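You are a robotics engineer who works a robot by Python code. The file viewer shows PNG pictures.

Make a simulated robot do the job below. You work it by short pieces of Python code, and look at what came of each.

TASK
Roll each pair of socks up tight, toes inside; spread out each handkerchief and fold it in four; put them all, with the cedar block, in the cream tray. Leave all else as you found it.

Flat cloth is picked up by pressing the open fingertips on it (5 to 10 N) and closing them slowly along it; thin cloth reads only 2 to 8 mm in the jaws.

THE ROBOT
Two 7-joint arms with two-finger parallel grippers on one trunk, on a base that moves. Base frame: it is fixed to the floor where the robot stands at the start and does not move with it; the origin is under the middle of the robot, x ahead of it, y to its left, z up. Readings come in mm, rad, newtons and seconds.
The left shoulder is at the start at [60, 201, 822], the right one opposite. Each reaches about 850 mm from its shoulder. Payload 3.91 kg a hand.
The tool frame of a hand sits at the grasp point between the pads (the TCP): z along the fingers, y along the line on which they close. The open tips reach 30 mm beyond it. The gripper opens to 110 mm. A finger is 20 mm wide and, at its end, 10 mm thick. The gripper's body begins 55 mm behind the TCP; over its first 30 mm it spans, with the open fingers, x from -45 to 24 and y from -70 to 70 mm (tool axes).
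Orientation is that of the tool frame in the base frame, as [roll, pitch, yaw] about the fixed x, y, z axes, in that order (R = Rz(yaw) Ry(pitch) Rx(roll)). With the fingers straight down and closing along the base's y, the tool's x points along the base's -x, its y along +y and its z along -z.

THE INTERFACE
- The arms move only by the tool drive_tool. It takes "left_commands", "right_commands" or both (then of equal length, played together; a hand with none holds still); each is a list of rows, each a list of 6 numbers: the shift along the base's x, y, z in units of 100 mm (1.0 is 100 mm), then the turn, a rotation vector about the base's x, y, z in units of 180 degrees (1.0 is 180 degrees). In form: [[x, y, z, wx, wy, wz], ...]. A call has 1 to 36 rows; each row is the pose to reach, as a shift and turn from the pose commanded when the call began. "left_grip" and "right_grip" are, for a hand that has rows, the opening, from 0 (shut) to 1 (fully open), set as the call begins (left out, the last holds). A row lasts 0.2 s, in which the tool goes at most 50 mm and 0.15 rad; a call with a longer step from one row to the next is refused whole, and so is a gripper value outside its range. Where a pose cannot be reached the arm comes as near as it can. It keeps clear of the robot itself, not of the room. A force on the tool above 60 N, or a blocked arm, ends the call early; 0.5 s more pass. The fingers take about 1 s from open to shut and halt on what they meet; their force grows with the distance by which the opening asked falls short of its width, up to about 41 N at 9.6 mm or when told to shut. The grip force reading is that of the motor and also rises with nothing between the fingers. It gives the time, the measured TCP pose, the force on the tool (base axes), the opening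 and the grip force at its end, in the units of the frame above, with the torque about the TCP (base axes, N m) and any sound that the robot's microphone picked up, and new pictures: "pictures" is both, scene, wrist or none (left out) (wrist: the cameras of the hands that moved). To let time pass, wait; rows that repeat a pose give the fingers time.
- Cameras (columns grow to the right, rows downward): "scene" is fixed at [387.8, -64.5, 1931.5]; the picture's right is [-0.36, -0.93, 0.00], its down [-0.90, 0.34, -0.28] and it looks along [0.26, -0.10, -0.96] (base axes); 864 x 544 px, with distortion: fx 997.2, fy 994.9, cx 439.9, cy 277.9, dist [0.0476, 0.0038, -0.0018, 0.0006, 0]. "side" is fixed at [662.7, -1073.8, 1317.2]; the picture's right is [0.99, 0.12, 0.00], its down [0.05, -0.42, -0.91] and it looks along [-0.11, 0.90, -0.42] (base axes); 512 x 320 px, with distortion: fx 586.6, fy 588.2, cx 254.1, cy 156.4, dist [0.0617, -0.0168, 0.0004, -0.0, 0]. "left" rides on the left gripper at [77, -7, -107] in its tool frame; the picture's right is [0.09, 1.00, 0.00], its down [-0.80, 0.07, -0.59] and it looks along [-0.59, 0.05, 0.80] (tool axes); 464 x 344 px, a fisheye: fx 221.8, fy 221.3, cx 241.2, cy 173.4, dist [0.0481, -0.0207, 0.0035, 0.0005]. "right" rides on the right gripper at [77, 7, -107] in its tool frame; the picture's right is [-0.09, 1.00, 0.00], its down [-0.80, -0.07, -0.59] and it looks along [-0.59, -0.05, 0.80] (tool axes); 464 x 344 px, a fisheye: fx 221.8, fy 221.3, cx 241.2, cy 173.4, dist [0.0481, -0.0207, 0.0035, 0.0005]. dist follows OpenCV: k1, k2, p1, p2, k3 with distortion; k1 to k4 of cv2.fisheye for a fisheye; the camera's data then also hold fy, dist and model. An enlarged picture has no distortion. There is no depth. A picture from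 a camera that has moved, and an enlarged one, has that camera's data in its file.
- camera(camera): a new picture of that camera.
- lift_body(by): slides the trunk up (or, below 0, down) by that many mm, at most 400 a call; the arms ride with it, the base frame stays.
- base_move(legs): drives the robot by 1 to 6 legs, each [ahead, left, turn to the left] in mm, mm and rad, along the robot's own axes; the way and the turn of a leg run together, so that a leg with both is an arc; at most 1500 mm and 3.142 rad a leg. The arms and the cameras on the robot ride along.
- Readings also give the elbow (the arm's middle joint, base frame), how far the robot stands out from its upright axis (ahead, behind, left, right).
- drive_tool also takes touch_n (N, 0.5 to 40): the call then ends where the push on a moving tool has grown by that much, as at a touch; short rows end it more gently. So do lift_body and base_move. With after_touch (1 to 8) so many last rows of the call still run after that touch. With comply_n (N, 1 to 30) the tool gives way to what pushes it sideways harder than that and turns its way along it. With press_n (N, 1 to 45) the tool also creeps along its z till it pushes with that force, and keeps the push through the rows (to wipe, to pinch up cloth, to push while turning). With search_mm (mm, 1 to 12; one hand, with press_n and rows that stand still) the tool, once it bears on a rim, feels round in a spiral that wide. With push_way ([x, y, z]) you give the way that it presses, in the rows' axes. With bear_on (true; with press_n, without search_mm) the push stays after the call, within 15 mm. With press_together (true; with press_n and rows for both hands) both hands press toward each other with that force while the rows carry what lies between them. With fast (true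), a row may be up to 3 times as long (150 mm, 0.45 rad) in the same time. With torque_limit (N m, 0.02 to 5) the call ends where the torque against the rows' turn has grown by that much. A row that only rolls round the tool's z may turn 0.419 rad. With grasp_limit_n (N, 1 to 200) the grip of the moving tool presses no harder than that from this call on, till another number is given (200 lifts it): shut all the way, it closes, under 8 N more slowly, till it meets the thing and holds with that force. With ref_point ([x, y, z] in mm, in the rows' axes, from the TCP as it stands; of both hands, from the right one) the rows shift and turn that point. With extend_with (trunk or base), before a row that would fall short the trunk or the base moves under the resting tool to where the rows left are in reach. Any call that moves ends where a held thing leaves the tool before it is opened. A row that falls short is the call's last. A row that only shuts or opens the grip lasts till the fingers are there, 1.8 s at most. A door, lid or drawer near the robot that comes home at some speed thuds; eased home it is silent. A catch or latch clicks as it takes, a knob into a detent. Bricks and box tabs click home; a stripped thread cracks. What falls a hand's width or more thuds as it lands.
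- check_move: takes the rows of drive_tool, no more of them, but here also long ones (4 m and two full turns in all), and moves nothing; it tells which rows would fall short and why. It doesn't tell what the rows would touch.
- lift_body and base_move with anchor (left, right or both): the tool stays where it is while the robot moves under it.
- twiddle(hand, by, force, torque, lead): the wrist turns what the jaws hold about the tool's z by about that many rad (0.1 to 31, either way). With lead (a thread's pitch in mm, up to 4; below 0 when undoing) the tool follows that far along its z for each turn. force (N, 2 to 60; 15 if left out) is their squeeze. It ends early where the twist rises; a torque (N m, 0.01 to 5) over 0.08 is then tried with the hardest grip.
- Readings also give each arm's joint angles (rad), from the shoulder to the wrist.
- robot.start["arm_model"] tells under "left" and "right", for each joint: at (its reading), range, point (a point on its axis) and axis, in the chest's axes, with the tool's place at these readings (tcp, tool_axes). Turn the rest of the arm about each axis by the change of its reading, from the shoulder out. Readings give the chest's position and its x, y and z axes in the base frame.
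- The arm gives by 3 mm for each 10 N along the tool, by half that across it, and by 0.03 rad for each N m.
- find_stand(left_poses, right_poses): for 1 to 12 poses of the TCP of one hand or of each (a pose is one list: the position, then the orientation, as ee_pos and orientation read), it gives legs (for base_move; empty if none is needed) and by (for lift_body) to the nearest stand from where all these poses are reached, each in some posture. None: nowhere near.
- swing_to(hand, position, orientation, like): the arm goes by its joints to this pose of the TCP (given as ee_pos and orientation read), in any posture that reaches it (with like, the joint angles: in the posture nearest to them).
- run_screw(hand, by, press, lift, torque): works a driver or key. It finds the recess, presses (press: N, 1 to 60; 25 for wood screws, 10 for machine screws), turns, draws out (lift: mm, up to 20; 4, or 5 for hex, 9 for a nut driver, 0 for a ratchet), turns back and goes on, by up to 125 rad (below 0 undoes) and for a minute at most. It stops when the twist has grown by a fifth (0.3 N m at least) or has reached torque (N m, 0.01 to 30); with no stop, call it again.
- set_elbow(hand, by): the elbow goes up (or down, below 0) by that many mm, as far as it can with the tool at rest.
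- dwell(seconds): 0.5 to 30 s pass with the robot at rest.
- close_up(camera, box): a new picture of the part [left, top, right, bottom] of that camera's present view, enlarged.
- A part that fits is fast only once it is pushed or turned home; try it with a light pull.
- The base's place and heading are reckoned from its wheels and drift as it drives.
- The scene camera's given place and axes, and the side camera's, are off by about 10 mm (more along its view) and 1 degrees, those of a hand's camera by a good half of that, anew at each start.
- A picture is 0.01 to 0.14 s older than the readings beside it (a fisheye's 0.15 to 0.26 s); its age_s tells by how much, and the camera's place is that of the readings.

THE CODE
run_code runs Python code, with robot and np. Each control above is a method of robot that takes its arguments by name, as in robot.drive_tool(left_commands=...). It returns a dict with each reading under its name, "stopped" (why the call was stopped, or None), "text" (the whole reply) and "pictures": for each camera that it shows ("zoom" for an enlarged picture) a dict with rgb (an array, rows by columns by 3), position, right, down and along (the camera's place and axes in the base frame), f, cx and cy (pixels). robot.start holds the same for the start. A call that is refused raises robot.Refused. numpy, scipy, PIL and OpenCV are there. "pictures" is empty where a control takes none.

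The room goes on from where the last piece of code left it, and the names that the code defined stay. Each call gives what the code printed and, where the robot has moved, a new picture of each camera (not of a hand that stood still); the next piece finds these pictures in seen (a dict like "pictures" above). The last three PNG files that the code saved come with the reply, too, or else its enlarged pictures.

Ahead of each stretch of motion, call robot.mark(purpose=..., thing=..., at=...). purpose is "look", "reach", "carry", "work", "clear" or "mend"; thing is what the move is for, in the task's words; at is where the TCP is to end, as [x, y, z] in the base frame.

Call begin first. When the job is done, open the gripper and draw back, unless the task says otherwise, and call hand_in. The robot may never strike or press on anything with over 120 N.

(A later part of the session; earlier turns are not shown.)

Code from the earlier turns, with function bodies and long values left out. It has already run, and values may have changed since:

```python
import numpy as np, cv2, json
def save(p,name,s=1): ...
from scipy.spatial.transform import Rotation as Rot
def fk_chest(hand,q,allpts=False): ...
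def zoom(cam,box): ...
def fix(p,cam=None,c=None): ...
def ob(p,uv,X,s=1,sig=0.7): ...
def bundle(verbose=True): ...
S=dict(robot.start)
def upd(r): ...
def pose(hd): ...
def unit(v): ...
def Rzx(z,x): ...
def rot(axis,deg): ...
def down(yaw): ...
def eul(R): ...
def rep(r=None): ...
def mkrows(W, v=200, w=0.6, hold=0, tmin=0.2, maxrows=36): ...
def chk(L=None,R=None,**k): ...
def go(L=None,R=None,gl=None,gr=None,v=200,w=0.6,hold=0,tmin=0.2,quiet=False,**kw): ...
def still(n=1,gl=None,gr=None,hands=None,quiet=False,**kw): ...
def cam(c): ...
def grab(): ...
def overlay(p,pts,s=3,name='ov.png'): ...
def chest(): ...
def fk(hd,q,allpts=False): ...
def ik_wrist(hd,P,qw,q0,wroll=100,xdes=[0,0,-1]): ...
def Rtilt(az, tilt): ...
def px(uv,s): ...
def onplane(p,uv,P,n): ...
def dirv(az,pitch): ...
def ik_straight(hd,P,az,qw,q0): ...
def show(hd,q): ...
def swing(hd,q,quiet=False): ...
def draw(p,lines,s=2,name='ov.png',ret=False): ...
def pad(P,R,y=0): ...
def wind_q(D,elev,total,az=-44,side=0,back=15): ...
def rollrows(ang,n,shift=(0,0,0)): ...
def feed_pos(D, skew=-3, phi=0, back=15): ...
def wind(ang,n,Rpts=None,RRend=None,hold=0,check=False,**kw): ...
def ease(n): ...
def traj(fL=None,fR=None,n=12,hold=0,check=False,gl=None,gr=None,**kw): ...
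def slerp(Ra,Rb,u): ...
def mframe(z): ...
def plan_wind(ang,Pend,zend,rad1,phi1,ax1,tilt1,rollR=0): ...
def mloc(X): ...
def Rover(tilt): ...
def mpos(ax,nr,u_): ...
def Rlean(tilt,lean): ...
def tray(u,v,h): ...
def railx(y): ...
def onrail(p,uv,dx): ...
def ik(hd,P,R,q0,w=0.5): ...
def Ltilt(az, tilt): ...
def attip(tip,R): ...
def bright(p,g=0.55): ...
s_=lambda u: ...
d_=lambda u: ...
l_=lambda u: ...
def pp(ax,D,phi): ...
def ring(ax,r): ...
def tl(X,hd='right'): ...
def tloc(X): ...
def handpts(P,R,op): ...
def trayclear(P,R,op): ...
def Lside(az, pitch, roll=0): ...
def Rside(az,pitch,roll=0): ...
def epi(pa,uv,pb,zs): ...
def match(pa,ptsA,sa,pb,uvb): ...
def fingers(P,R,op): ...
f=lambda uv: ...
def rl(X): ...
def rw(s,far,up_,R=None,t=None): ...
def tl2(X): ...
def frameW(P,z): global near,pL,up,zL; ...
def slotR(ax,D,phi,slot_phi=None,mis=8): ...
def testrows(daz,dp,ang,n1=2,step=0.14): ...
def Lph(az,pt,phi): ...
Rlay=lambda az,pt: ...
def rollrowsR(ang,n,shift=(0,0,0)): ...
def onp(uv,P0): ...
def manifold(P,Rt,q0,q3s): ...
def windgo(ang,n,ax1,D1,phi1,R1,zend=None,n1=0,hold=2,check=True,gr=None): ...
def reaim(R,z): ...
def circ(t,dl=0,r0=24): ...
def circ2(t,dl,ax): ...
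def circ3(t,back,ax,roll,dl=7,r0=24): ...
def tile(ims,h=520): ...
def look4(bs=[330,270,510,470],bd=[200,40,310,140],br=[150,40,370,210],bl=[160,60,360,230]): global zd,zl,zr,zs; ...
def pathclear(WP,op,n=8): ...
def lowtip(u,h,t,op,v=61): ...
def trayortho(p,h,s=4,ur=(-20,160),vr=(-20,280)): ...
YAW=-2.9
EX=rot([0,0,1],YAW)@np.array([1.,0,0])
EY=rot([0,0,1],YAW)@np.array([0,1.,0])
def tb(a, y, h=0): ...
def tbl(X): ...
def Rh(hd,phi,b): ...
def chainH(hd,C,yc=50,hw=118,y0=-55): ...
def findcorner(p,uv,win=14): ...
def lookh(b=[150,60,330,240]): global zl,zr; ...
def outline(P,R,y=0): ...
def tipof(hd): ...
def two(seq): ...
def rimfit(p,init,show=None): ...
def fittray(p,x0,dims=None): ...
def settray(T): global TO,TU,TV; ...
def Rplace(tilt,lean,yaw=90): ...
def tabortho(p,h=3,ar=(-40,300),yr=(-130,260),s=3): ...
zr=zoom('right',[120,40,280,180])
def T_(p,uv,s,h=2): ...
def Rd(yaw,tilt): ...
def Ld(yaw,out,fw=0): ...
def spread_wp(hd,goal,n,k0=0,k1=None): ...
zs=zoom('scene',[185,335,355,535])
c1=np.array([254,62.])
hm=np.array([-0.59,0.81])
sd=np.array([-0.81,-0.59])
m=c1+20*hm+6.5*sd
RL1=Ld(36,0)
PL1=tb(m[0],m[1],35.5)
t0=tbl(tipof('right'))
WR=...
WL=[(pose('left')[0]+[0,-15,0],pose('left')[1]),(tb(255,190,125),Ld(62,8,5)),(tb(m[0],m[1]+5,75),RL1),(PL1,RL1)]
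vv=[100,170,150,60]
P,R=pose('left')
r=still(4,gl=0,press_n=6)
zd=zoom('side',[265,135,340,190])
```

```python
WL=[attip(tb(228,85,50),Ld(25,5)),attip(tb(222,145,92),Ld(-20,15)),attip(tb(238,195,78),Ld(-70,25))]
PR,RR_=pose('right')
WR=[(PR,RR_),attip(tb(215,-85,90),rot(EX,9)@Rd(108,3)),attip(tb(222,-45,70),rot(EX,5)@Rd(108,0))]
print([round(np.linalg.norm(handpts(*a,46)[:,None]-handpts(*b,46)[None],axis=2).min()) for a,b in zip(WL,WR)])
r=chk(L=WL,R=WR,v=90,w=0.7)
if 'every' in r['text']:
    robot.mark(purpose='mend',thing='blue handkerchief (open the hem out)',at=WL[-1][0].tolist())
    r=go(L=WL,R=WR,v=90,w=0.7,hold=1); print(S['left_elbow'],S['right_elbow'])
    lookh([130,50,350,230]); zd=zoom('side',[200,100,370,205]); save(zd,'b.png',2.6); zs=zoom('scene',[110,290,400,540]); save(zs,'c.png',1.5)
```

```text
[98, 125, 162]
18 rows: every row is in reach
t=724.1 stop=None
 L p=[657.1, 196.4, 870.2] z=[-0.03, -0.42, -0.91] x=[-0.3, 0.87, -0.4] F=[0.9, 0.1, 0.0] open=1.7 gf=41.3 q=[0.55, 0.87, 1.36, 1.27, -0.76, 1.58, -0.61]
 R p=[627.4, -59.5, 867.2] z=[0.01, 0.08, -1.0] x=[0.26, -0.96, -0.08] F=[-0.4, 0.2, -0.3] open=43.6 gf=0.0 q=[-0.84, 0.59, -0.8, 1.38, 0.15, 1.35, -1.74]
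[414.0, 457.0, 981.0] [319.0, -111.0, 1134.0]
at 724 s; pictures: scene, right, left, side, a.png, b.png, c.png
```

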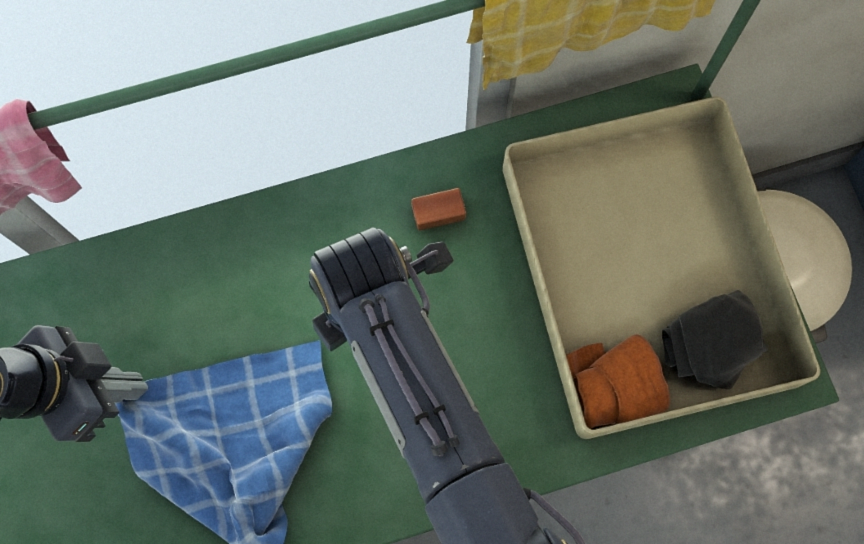

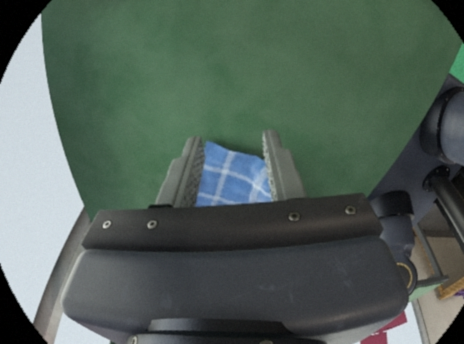

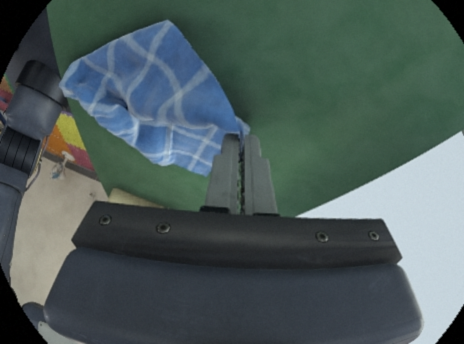

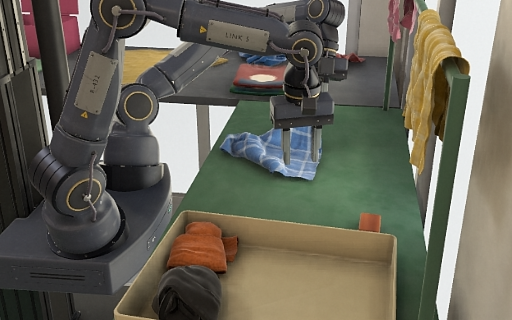

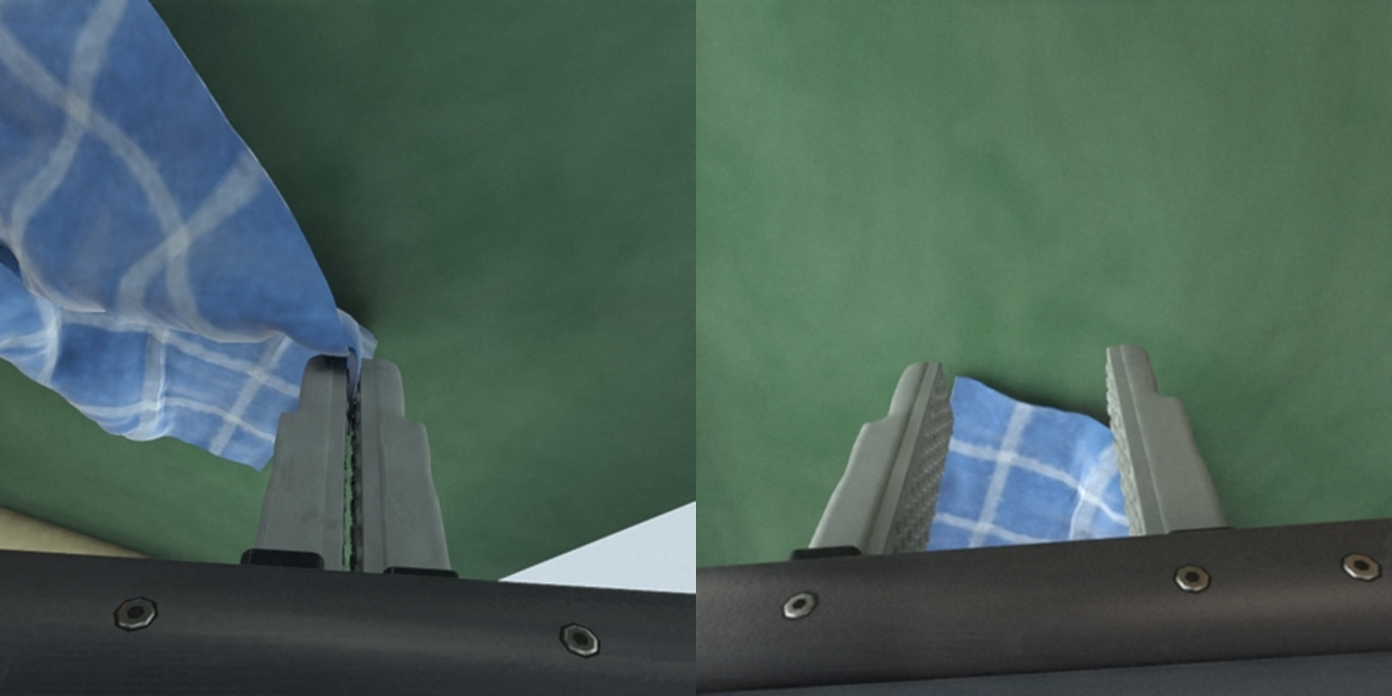

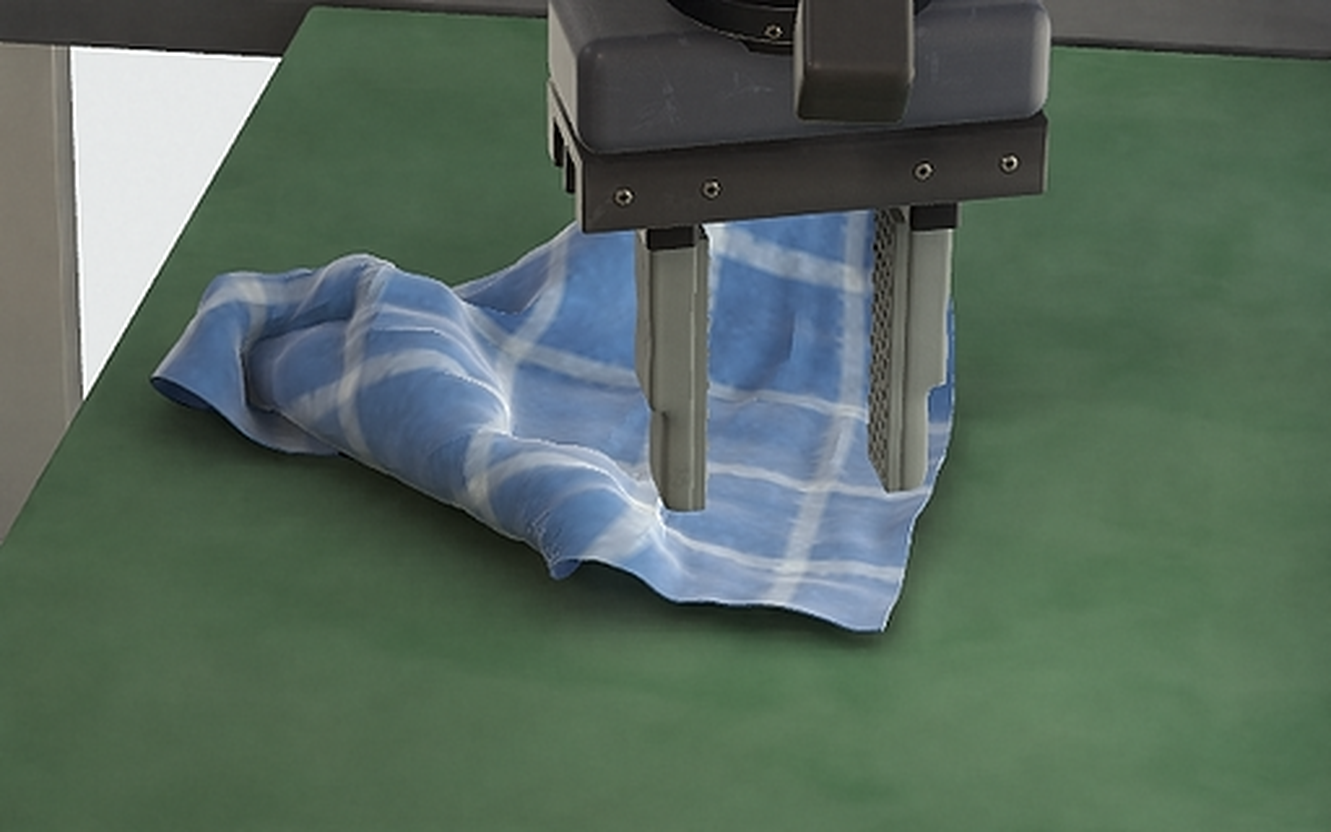

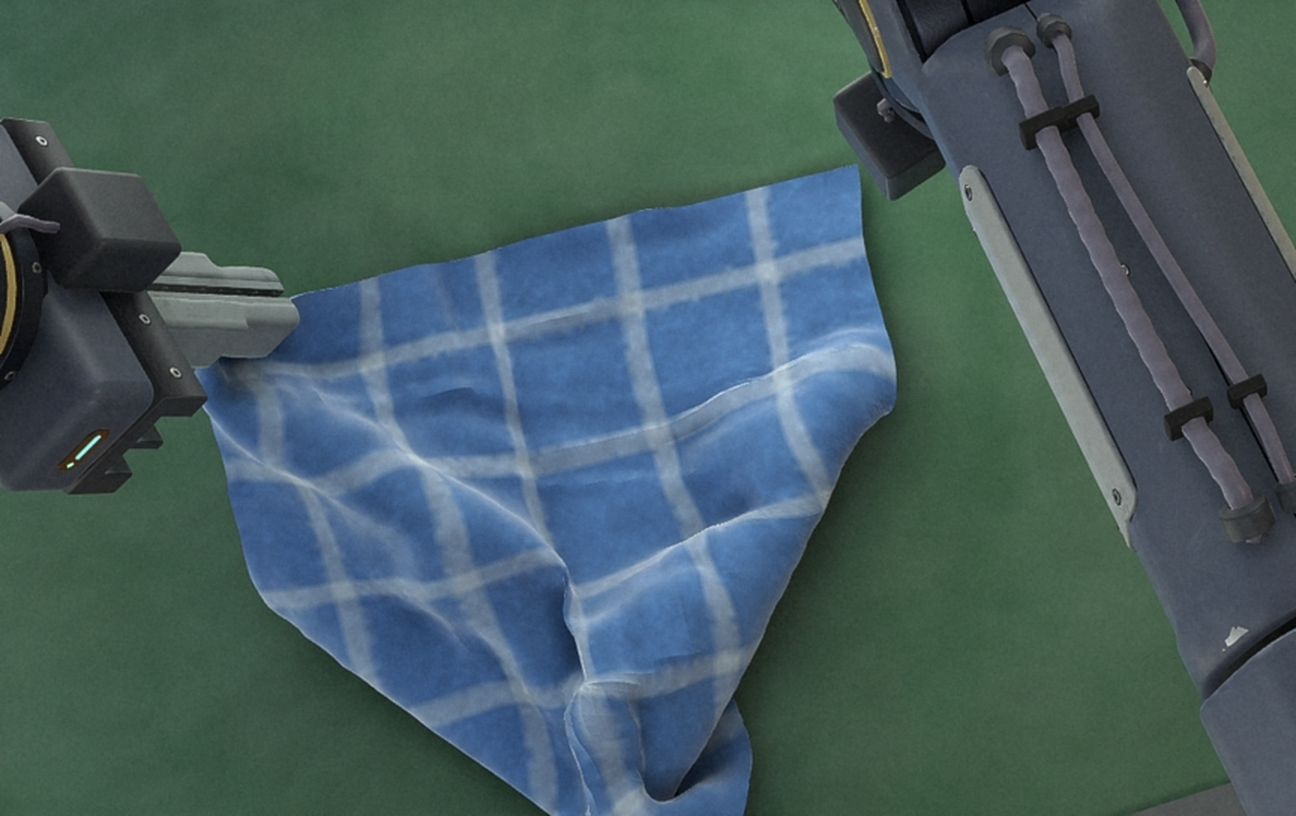

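```python
c2=T_(zs,(857,165),1.5,3)[:2]; e1=T_(zs,(868,265),1.5,3)[:2]; e2=T_(zs,(700,200),1.5,3)[:2]
print(c2,T_(zr,(957-696,377),1.5,3),T_(zd,(885,631),2.6,3))
sd=unit(e1-c2); hm=unit(e2-c2); print(sd,hm)
m=c2+20*sd+10*hm; yaw=np.degrees(np.arctan2(hm[1],hm[0])); print(m,yaw)
PR1=tb(m[0],m[1],35); RR1=Rd(yaw,0)
WR=[(PR1+[0,-4,30],RR1),(PR1,RR1)]
print(round(np.linalg.norm(handpts(*pose('left'),2)[:,None]-handpts(PR1,RR1,46)[None],axis=2).min()))
r=chk(R=WR,v=[100,50])
if 'every' in r['text']:
    robot.mark(purpose='mend',thing='blue handkerchief (pinch its right corner)',at=PR1.tolist())
    r=go(R=WR,v=[100,50],quiet=True)
    r=still(4,hands=['right'],press_n=6,quiet=True)
    r=still(4,gr=0,press_n=6)
    lookh([170,80,310,210]); zd=zoom('side',[265,135,340,190]); save(zd,'b.png',2.6)
```

```text
[246.  -0.] [245.   2.   3.] [246.   3.   3.]
[-0.98639392  0.16439899] [0.07000328 0.99754676]
[226.97215434  13.26344736] 85.98582430458899
108
8 rows: every row is in reach
t=729.1 stop=None
 L p=[656.5, 196.7, 870.3] z=[-0.03, -0.43, -0.9] x=[-0.3, 0.87, -0.4] F=[1.1, 0.6, -0.2] open=1.7 gf=41.1 q=[0.55, 0.87, 1.36, 1.27, -0.76, 1.57, -0.61]
 R p=[635.5, 3.1, 801.3] z=[-0.0, -0.0, -1.0] x=[-0.12, -0.99, 0.0] F=[-1.1, 0.4, 6.1] open=2.0 gf=41.1 q=[-0.92, 0.82, -0.85, 1.39, 0.25, 1.25, -1.3]
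at 729 s; pictures: scene, right, side, a.png, b.png
```

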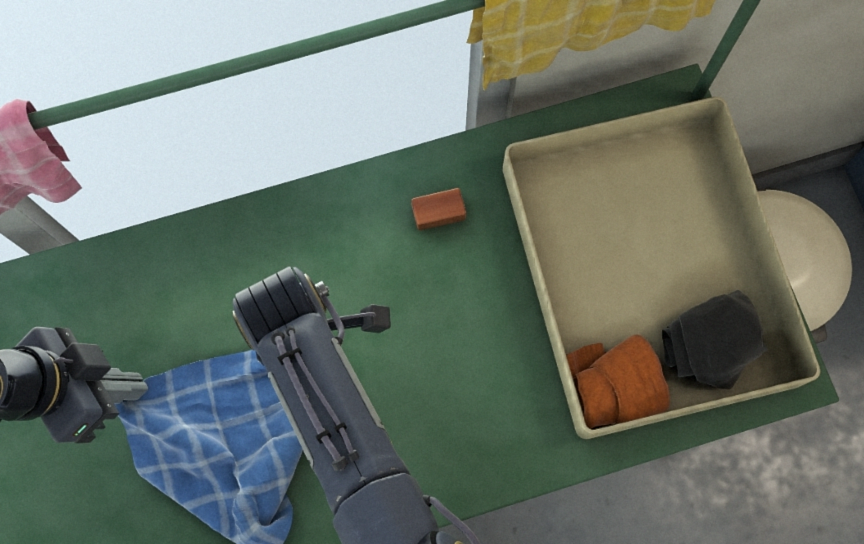

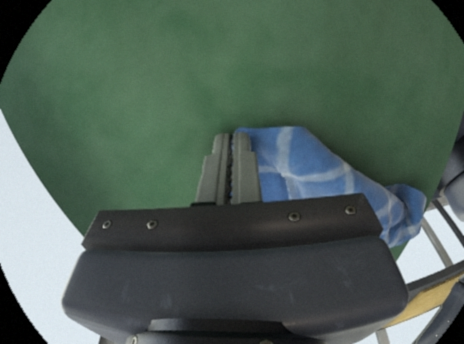

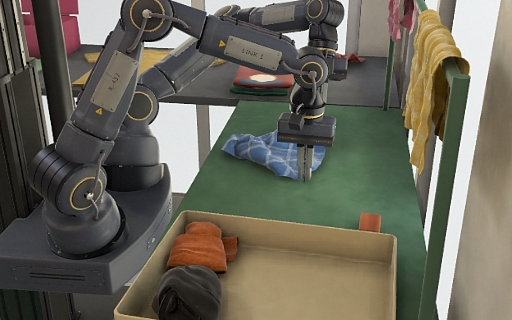

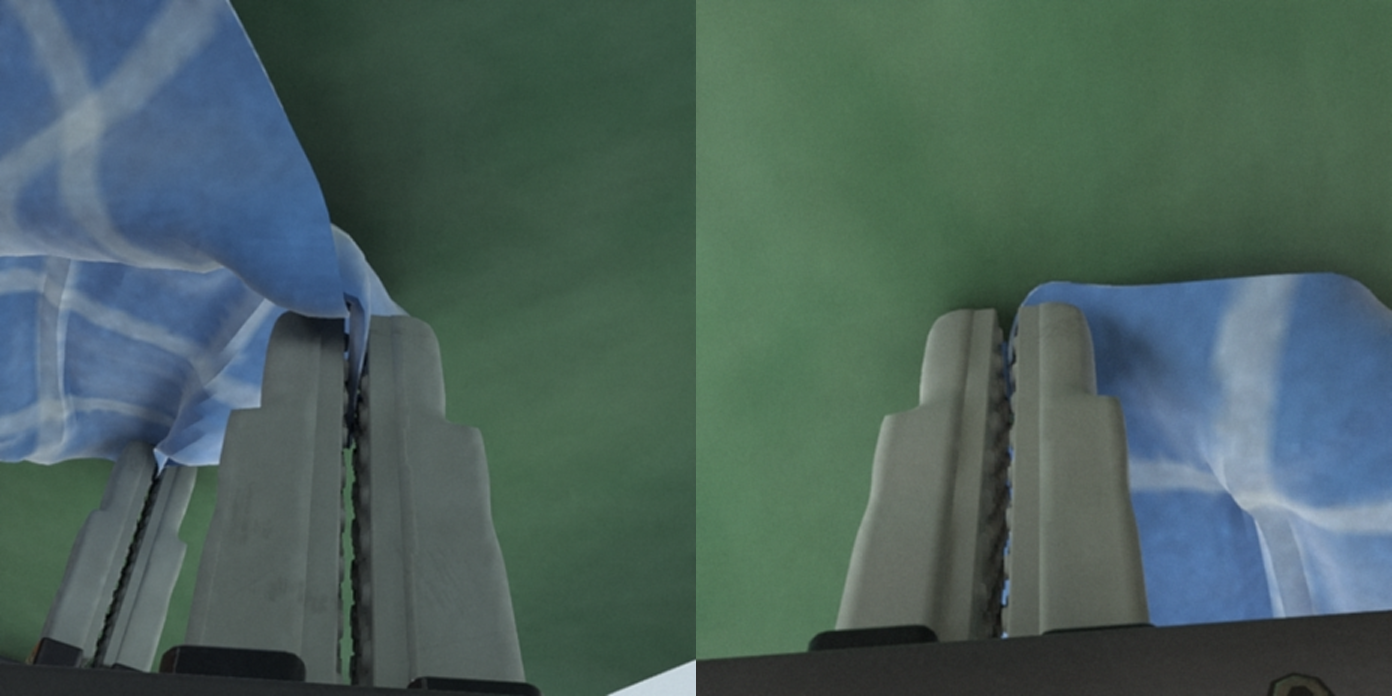

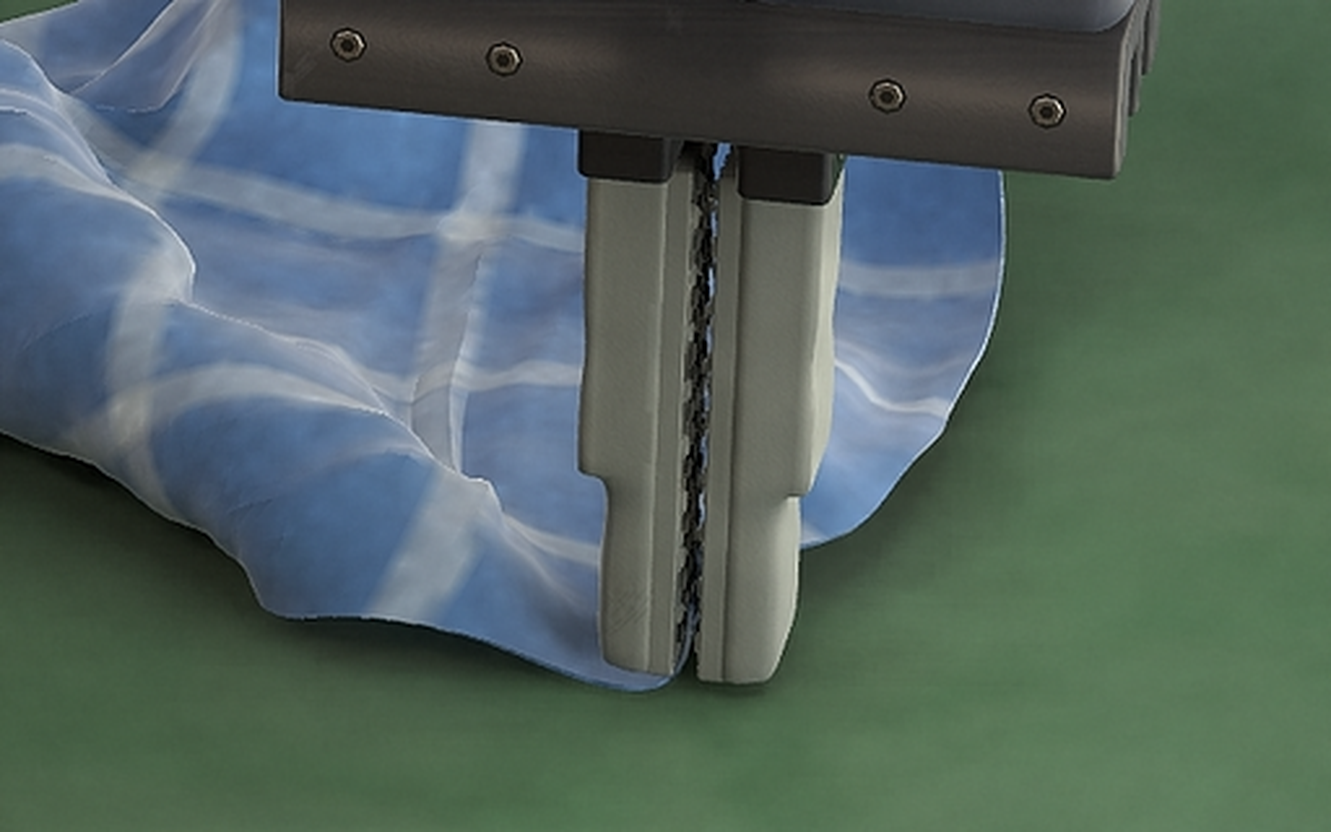

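```python
def Lt(inw,fw): return rot(EY,-fw)@rot(EX,-inw)@down(-90+YAW)
def Rt(inw,fw): return rot(EY,-fw)@rot(EX,inw)@down(90+YAW)
yc=105
WL=[attip(tb(236,198,110),Lt(32,5)),attip(tb(250,198,200),Lt(45,15)),attip(tb(280,yc+94,292),Lt(55,30))]
WR=[attip(tb(230,5,70),Rt(12,5)),attip(tb(252,-4,175),Rt(30,18)),attip(tb(282,yc-112,268),Rt(42,32))]
WL2=[attip(tb(245,yc+94,225),Lt(52,20)),attip(tb(130,yc+94,120),Lt(45,20)),attip(tb(20,yc+94,35),Lt(38,25)),attip(tb(-14,yc+94,12),Lt(35,25))]
WR2=[attip(tb(255,yc-114,205),Rt(35,22)),attip(tb(150,yc-114,105),Rt(25,20)),attip(tb(50,yc-114,30),Rt(15,30)),attip(tb(16,yc-114,12),Rt(12,35))]
r=chk(L=WL+WL2,R=WR+WR2,v=110)
if 'every' in r['text']:
    robot.mark(purpose='mend',thing='blue handkerchief (lift it open by two corners)',at=WL[-1][0].tolist())
    r=go(L=WL,R=WR,v=120,hold=4); print(S['left_elbow'],S['right_elbow'])
    lookh([100,0,380,260]); zd=zoom('side',[240,10,400,200]); save(zd,'b.png',2.6)
```

```text
32 rows: every row is in reach
t=732.6 stop=None
 L p=[690.5, 209.1, 1073.4] z=[0.25, -0.83, -0.5] x=[0.43, 0.55, -0.71] F=[1.0, 0.7, -0.6] open=1.7 gf=41.4 q=[0.57, 0.88, 1.77, 0.93, -0.67, 1.48, -1.28]
 R p=[676.7, -41.7, 1051.8] z=[0.43, 0.65, -0.63] x=[0.32, -0.76, -0.57] F=[-0.8, -0.7, -0.7] open=2.0 gf=41.2 q=[-0.73, 0.33, -0.7, 1.22, 0.62, 1.18, -1.82]
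[412.0, 462.0, 978.0] [276.0, -188.0, 1147.0]
at 734 s; pictures: scene, right, left, side, a.png, b.png
```

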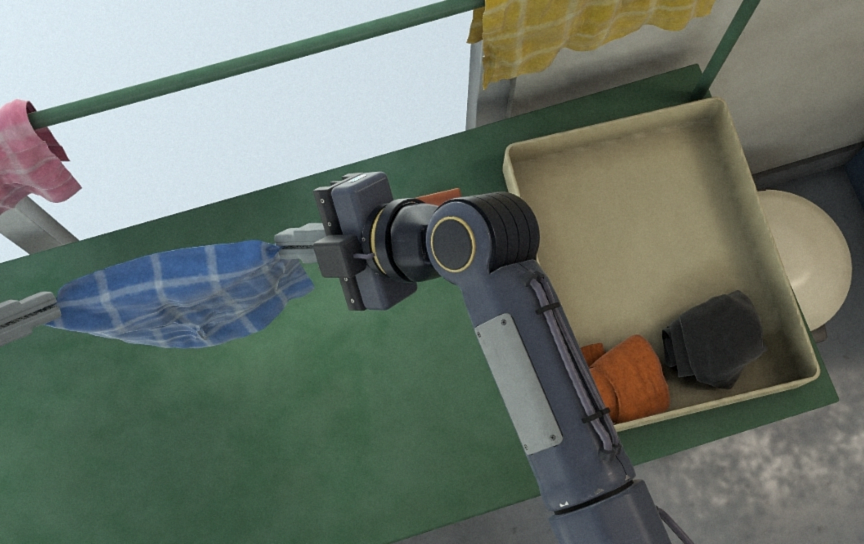

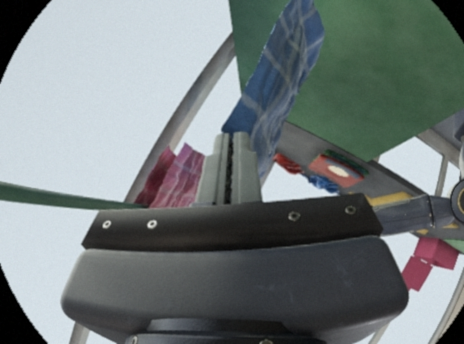

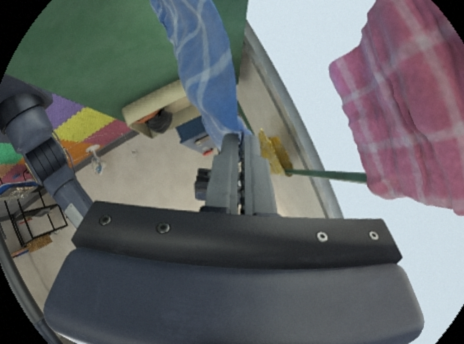

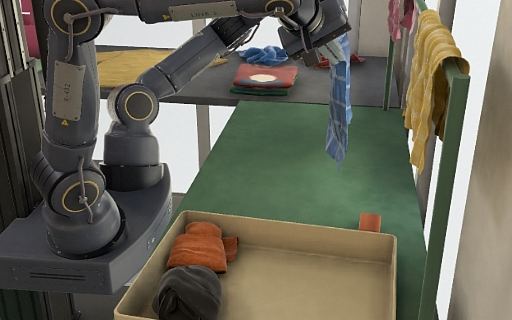

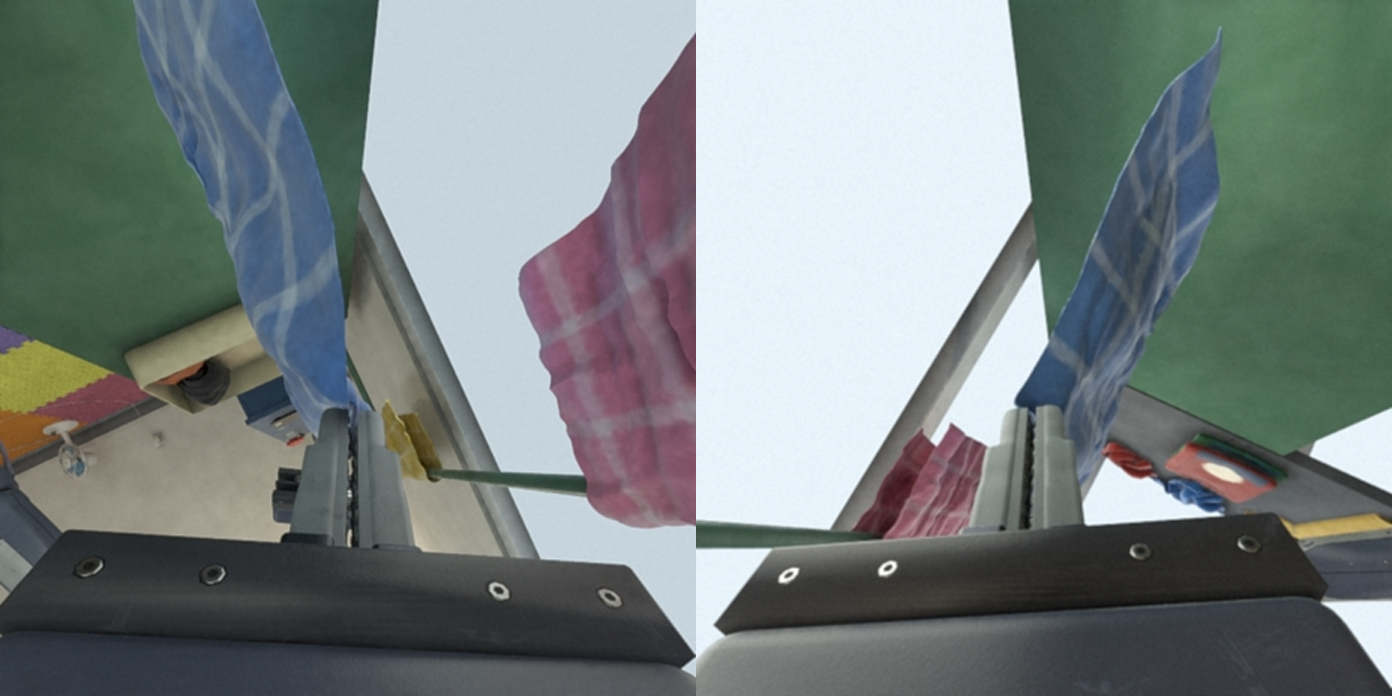

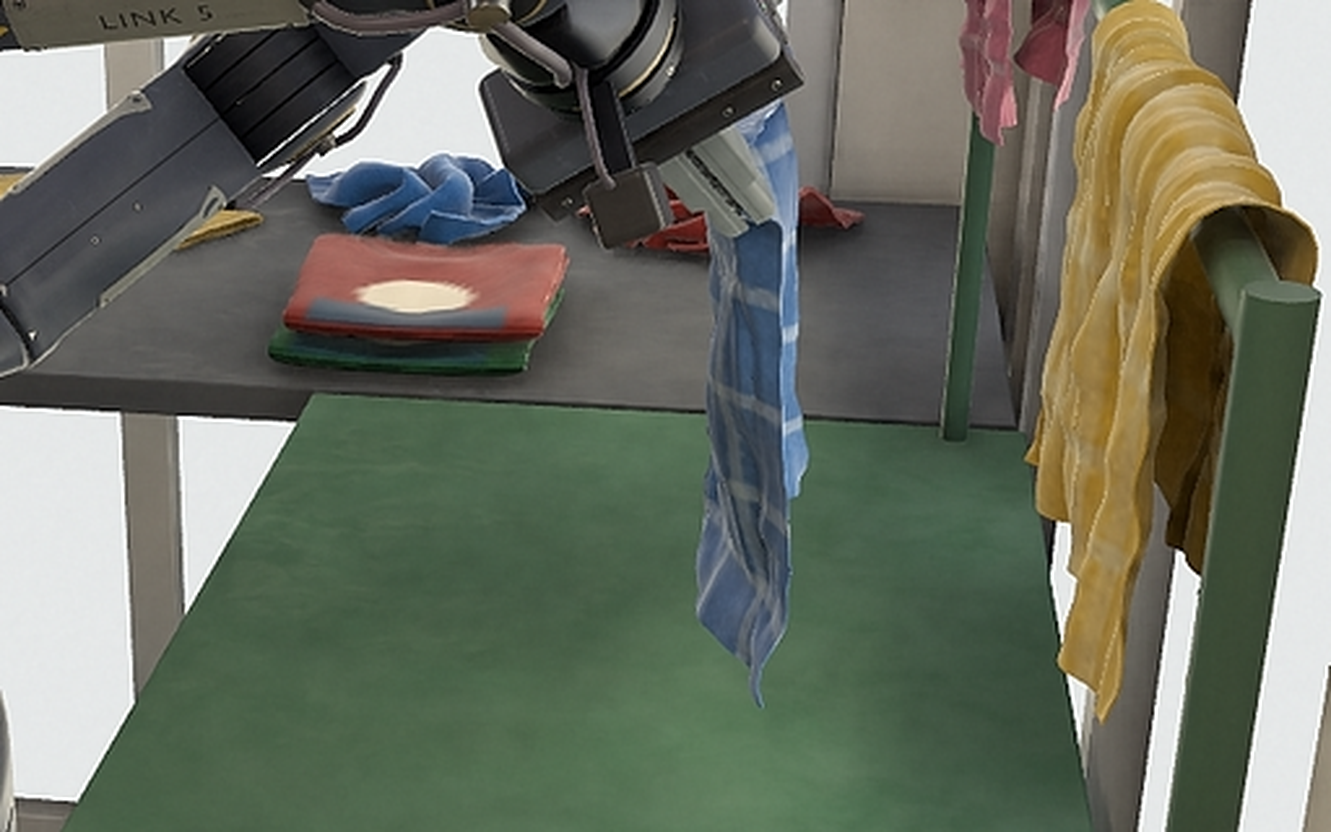

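```python
WL2=[attip(tb(278,yc+95,258),Lt(54,25)),attip(tb(240,yc+95,220),Lt(52,20)),attip(tb(130,yc+95,120),Lt(45,20)),attip(tb(25,yc+95,36),Lt(38,25)),attip(tb(-15,yc+95,12),Lt(35,28))]
WR2=[attip(tb(284,yc-115,236),Rt(38,27)),attip(tb(250,yc-116,200),Rt(35,22)),attip(tb(150,yc-116,105),Rt(25,20)),attip(tb(52,yc-116,32),Rt(15,30)),attip(tb(14,yc-116,13),Rt(12,35))]
print([tbl(handpts(P,R,30))[:,2].min() for P,R in WL2+WR2],[trayclear(P,R,30)['left'] for P,R in WR2])
vv=[70,80,120,120,70]
r=chk(L=WL2,R=WR2,v=vv)
if 'every' in r['text']:
    robot.mark(purpose='work',thing='blue handkerchief (spread it out on the table)',at=WL2[-1][0].tolist())
    r=go(L=WL2,R=WR2,v=vv,hold=1); print(S['left_elbow'],S['right_elbow'])
    lookh([130,30,350,230]); zd=zoom('side',[170,100,340,205]); save(zd,'b.png',2.6)
```

```text
[np.float64(240.0), np.float64(204.0), np.float64(105.0), np.float64(20.0), np.float64(-5.0), np.float64(219.0), np.float64(185.0), np.float64(92.0), np.float64(17.0), np.float64(-3.0)] [np.float64(221.0), np.float64(198.0), np.float64(143.0), np.float64(129.0), np.float64(141.0)]
22 rows: every row is in reach
t=740.0 stop=None
 L p=[392.8, 217.4, 800.6] z=[0.35, -0.59, -0.73] x=[0.32, 0.8, -0.5] F=[1.1, 0.7, 0.1] open=1.7 gf=40.9 q=[1.75, 1.04, 2.33, 2.52, -0.81, 1.03, -0.86]
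 R p=[403.7, -17.2, 804.3] z=[0.57, 0.17, -0.8] x=[0.07, -0.98, -0.16] F=[-0.3, -0.1, -1.4] open=2.0 gf=41.1 q=[-1.23, -0.14, -0.23, 2.53, -0.97, 0.76, 0.04]
[141.0, 584.0, 882.0] [178.0, -305.0, 1119.0]
at 740 s; pictures: scene, right, left, side, a.png, b.png
```

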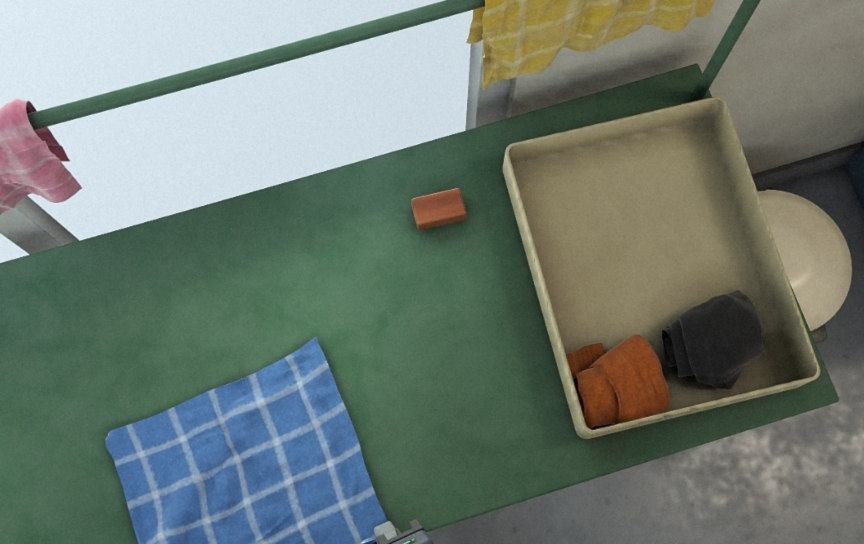

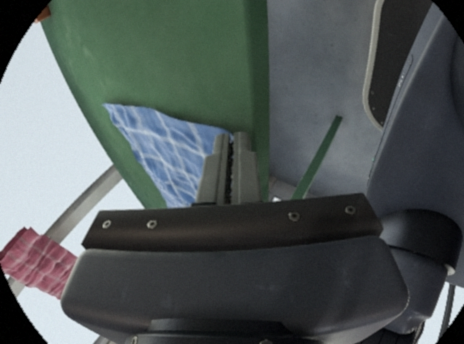

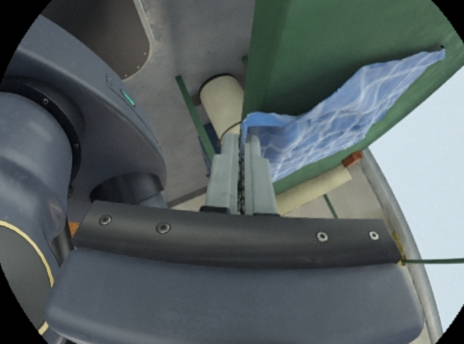

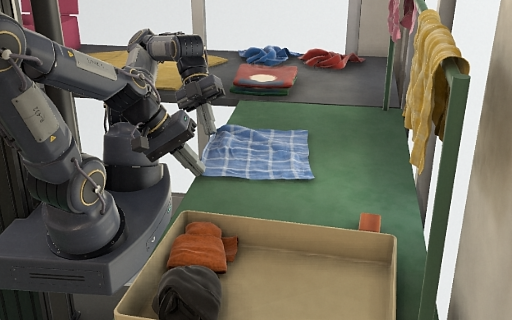

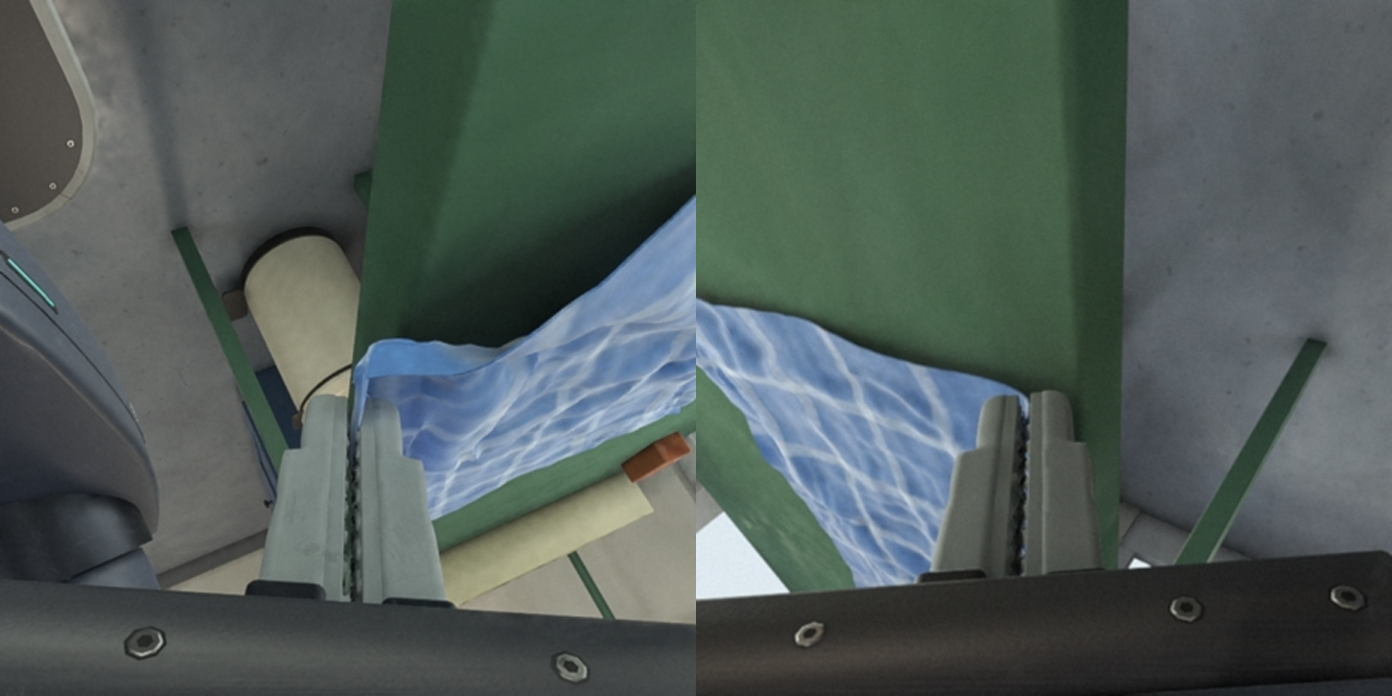

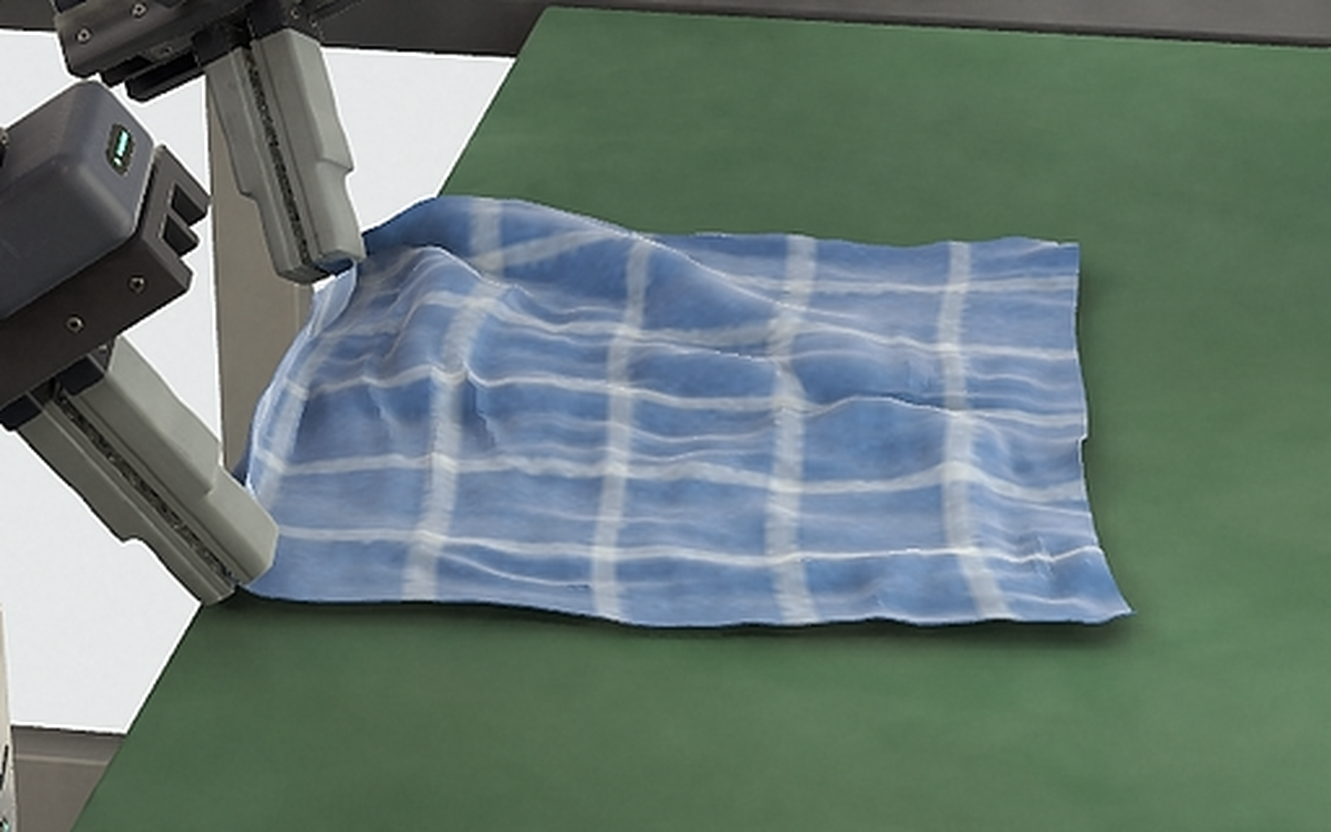

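```python
PL,RL_=pose('left'); PR,RR_=pose('right')
WL=[(PL+[0,3,4],RL_),(PL-25*RL_[:,2]+[0,8,8],RL_),(PL+[-5,50,62],Rot.from_rotvec(0.35*Rot.from_matrix(Rh('left',90,50)@RL_.T).as_rotvec()).as_matrix()@RL_)]
WR=[(PR+[-3,0,7],RR_),(PR-22*RR_[:,2]+[0,-3,12],RR_),(PR+[-12,-45,62],Rot.from_rotvec(0.35*Rot.from_matrix(Rh('right',90,50)@RR_.T).as_rotvec()).as_matrix()@RR_)]
vv=[15,60,100]
r=chk(L=WL,R=WR,v=vv)
if 'every' in r['text']:
    robot.mark(purpose='clear',thing='blue handkerchief (let it lie spread out)',at=WL[-1][0].tolist())
    r=go(L=WL,R=WR,gl=30,gr=26,v=vv); print(S['left_elbow'],S['right_elbow'])
    lookh([130,30,350,230]); zd=zoom('side',[170,100,340,205]); save(zd,'b.png',2.6)
```

```text
16 rows: every row is in reach
t=744.2 stop=None
 L p=[387.7, 267.6, 863.0] z=[0.23, -0.54, -0.81] x=[-0.32, 0.74, -0.59] F=[1.0, 0.8, -0.3] open=29.7 gf=0.2 q=[1.94, 0.87, 2.46, 2.24, -0.47, 1.31, -0.53]
 R p=[391.6, -61.9, 866.7] z=[0.31, 0.24, -0.92] x=[-0.47, -0.8, -0.37] F=[-0.1, 0.0, -0.7] open=26.1 gf=0.1 q=[-1.26, -0.4, -0.4, 2.28, -0.51, 1.14, 0.01]
[101.0, 557.0, 943.0] [155.0, -372.0, 1070.0]
at 744 s; pictures: scene, right, left, side, a.png, b.png
```

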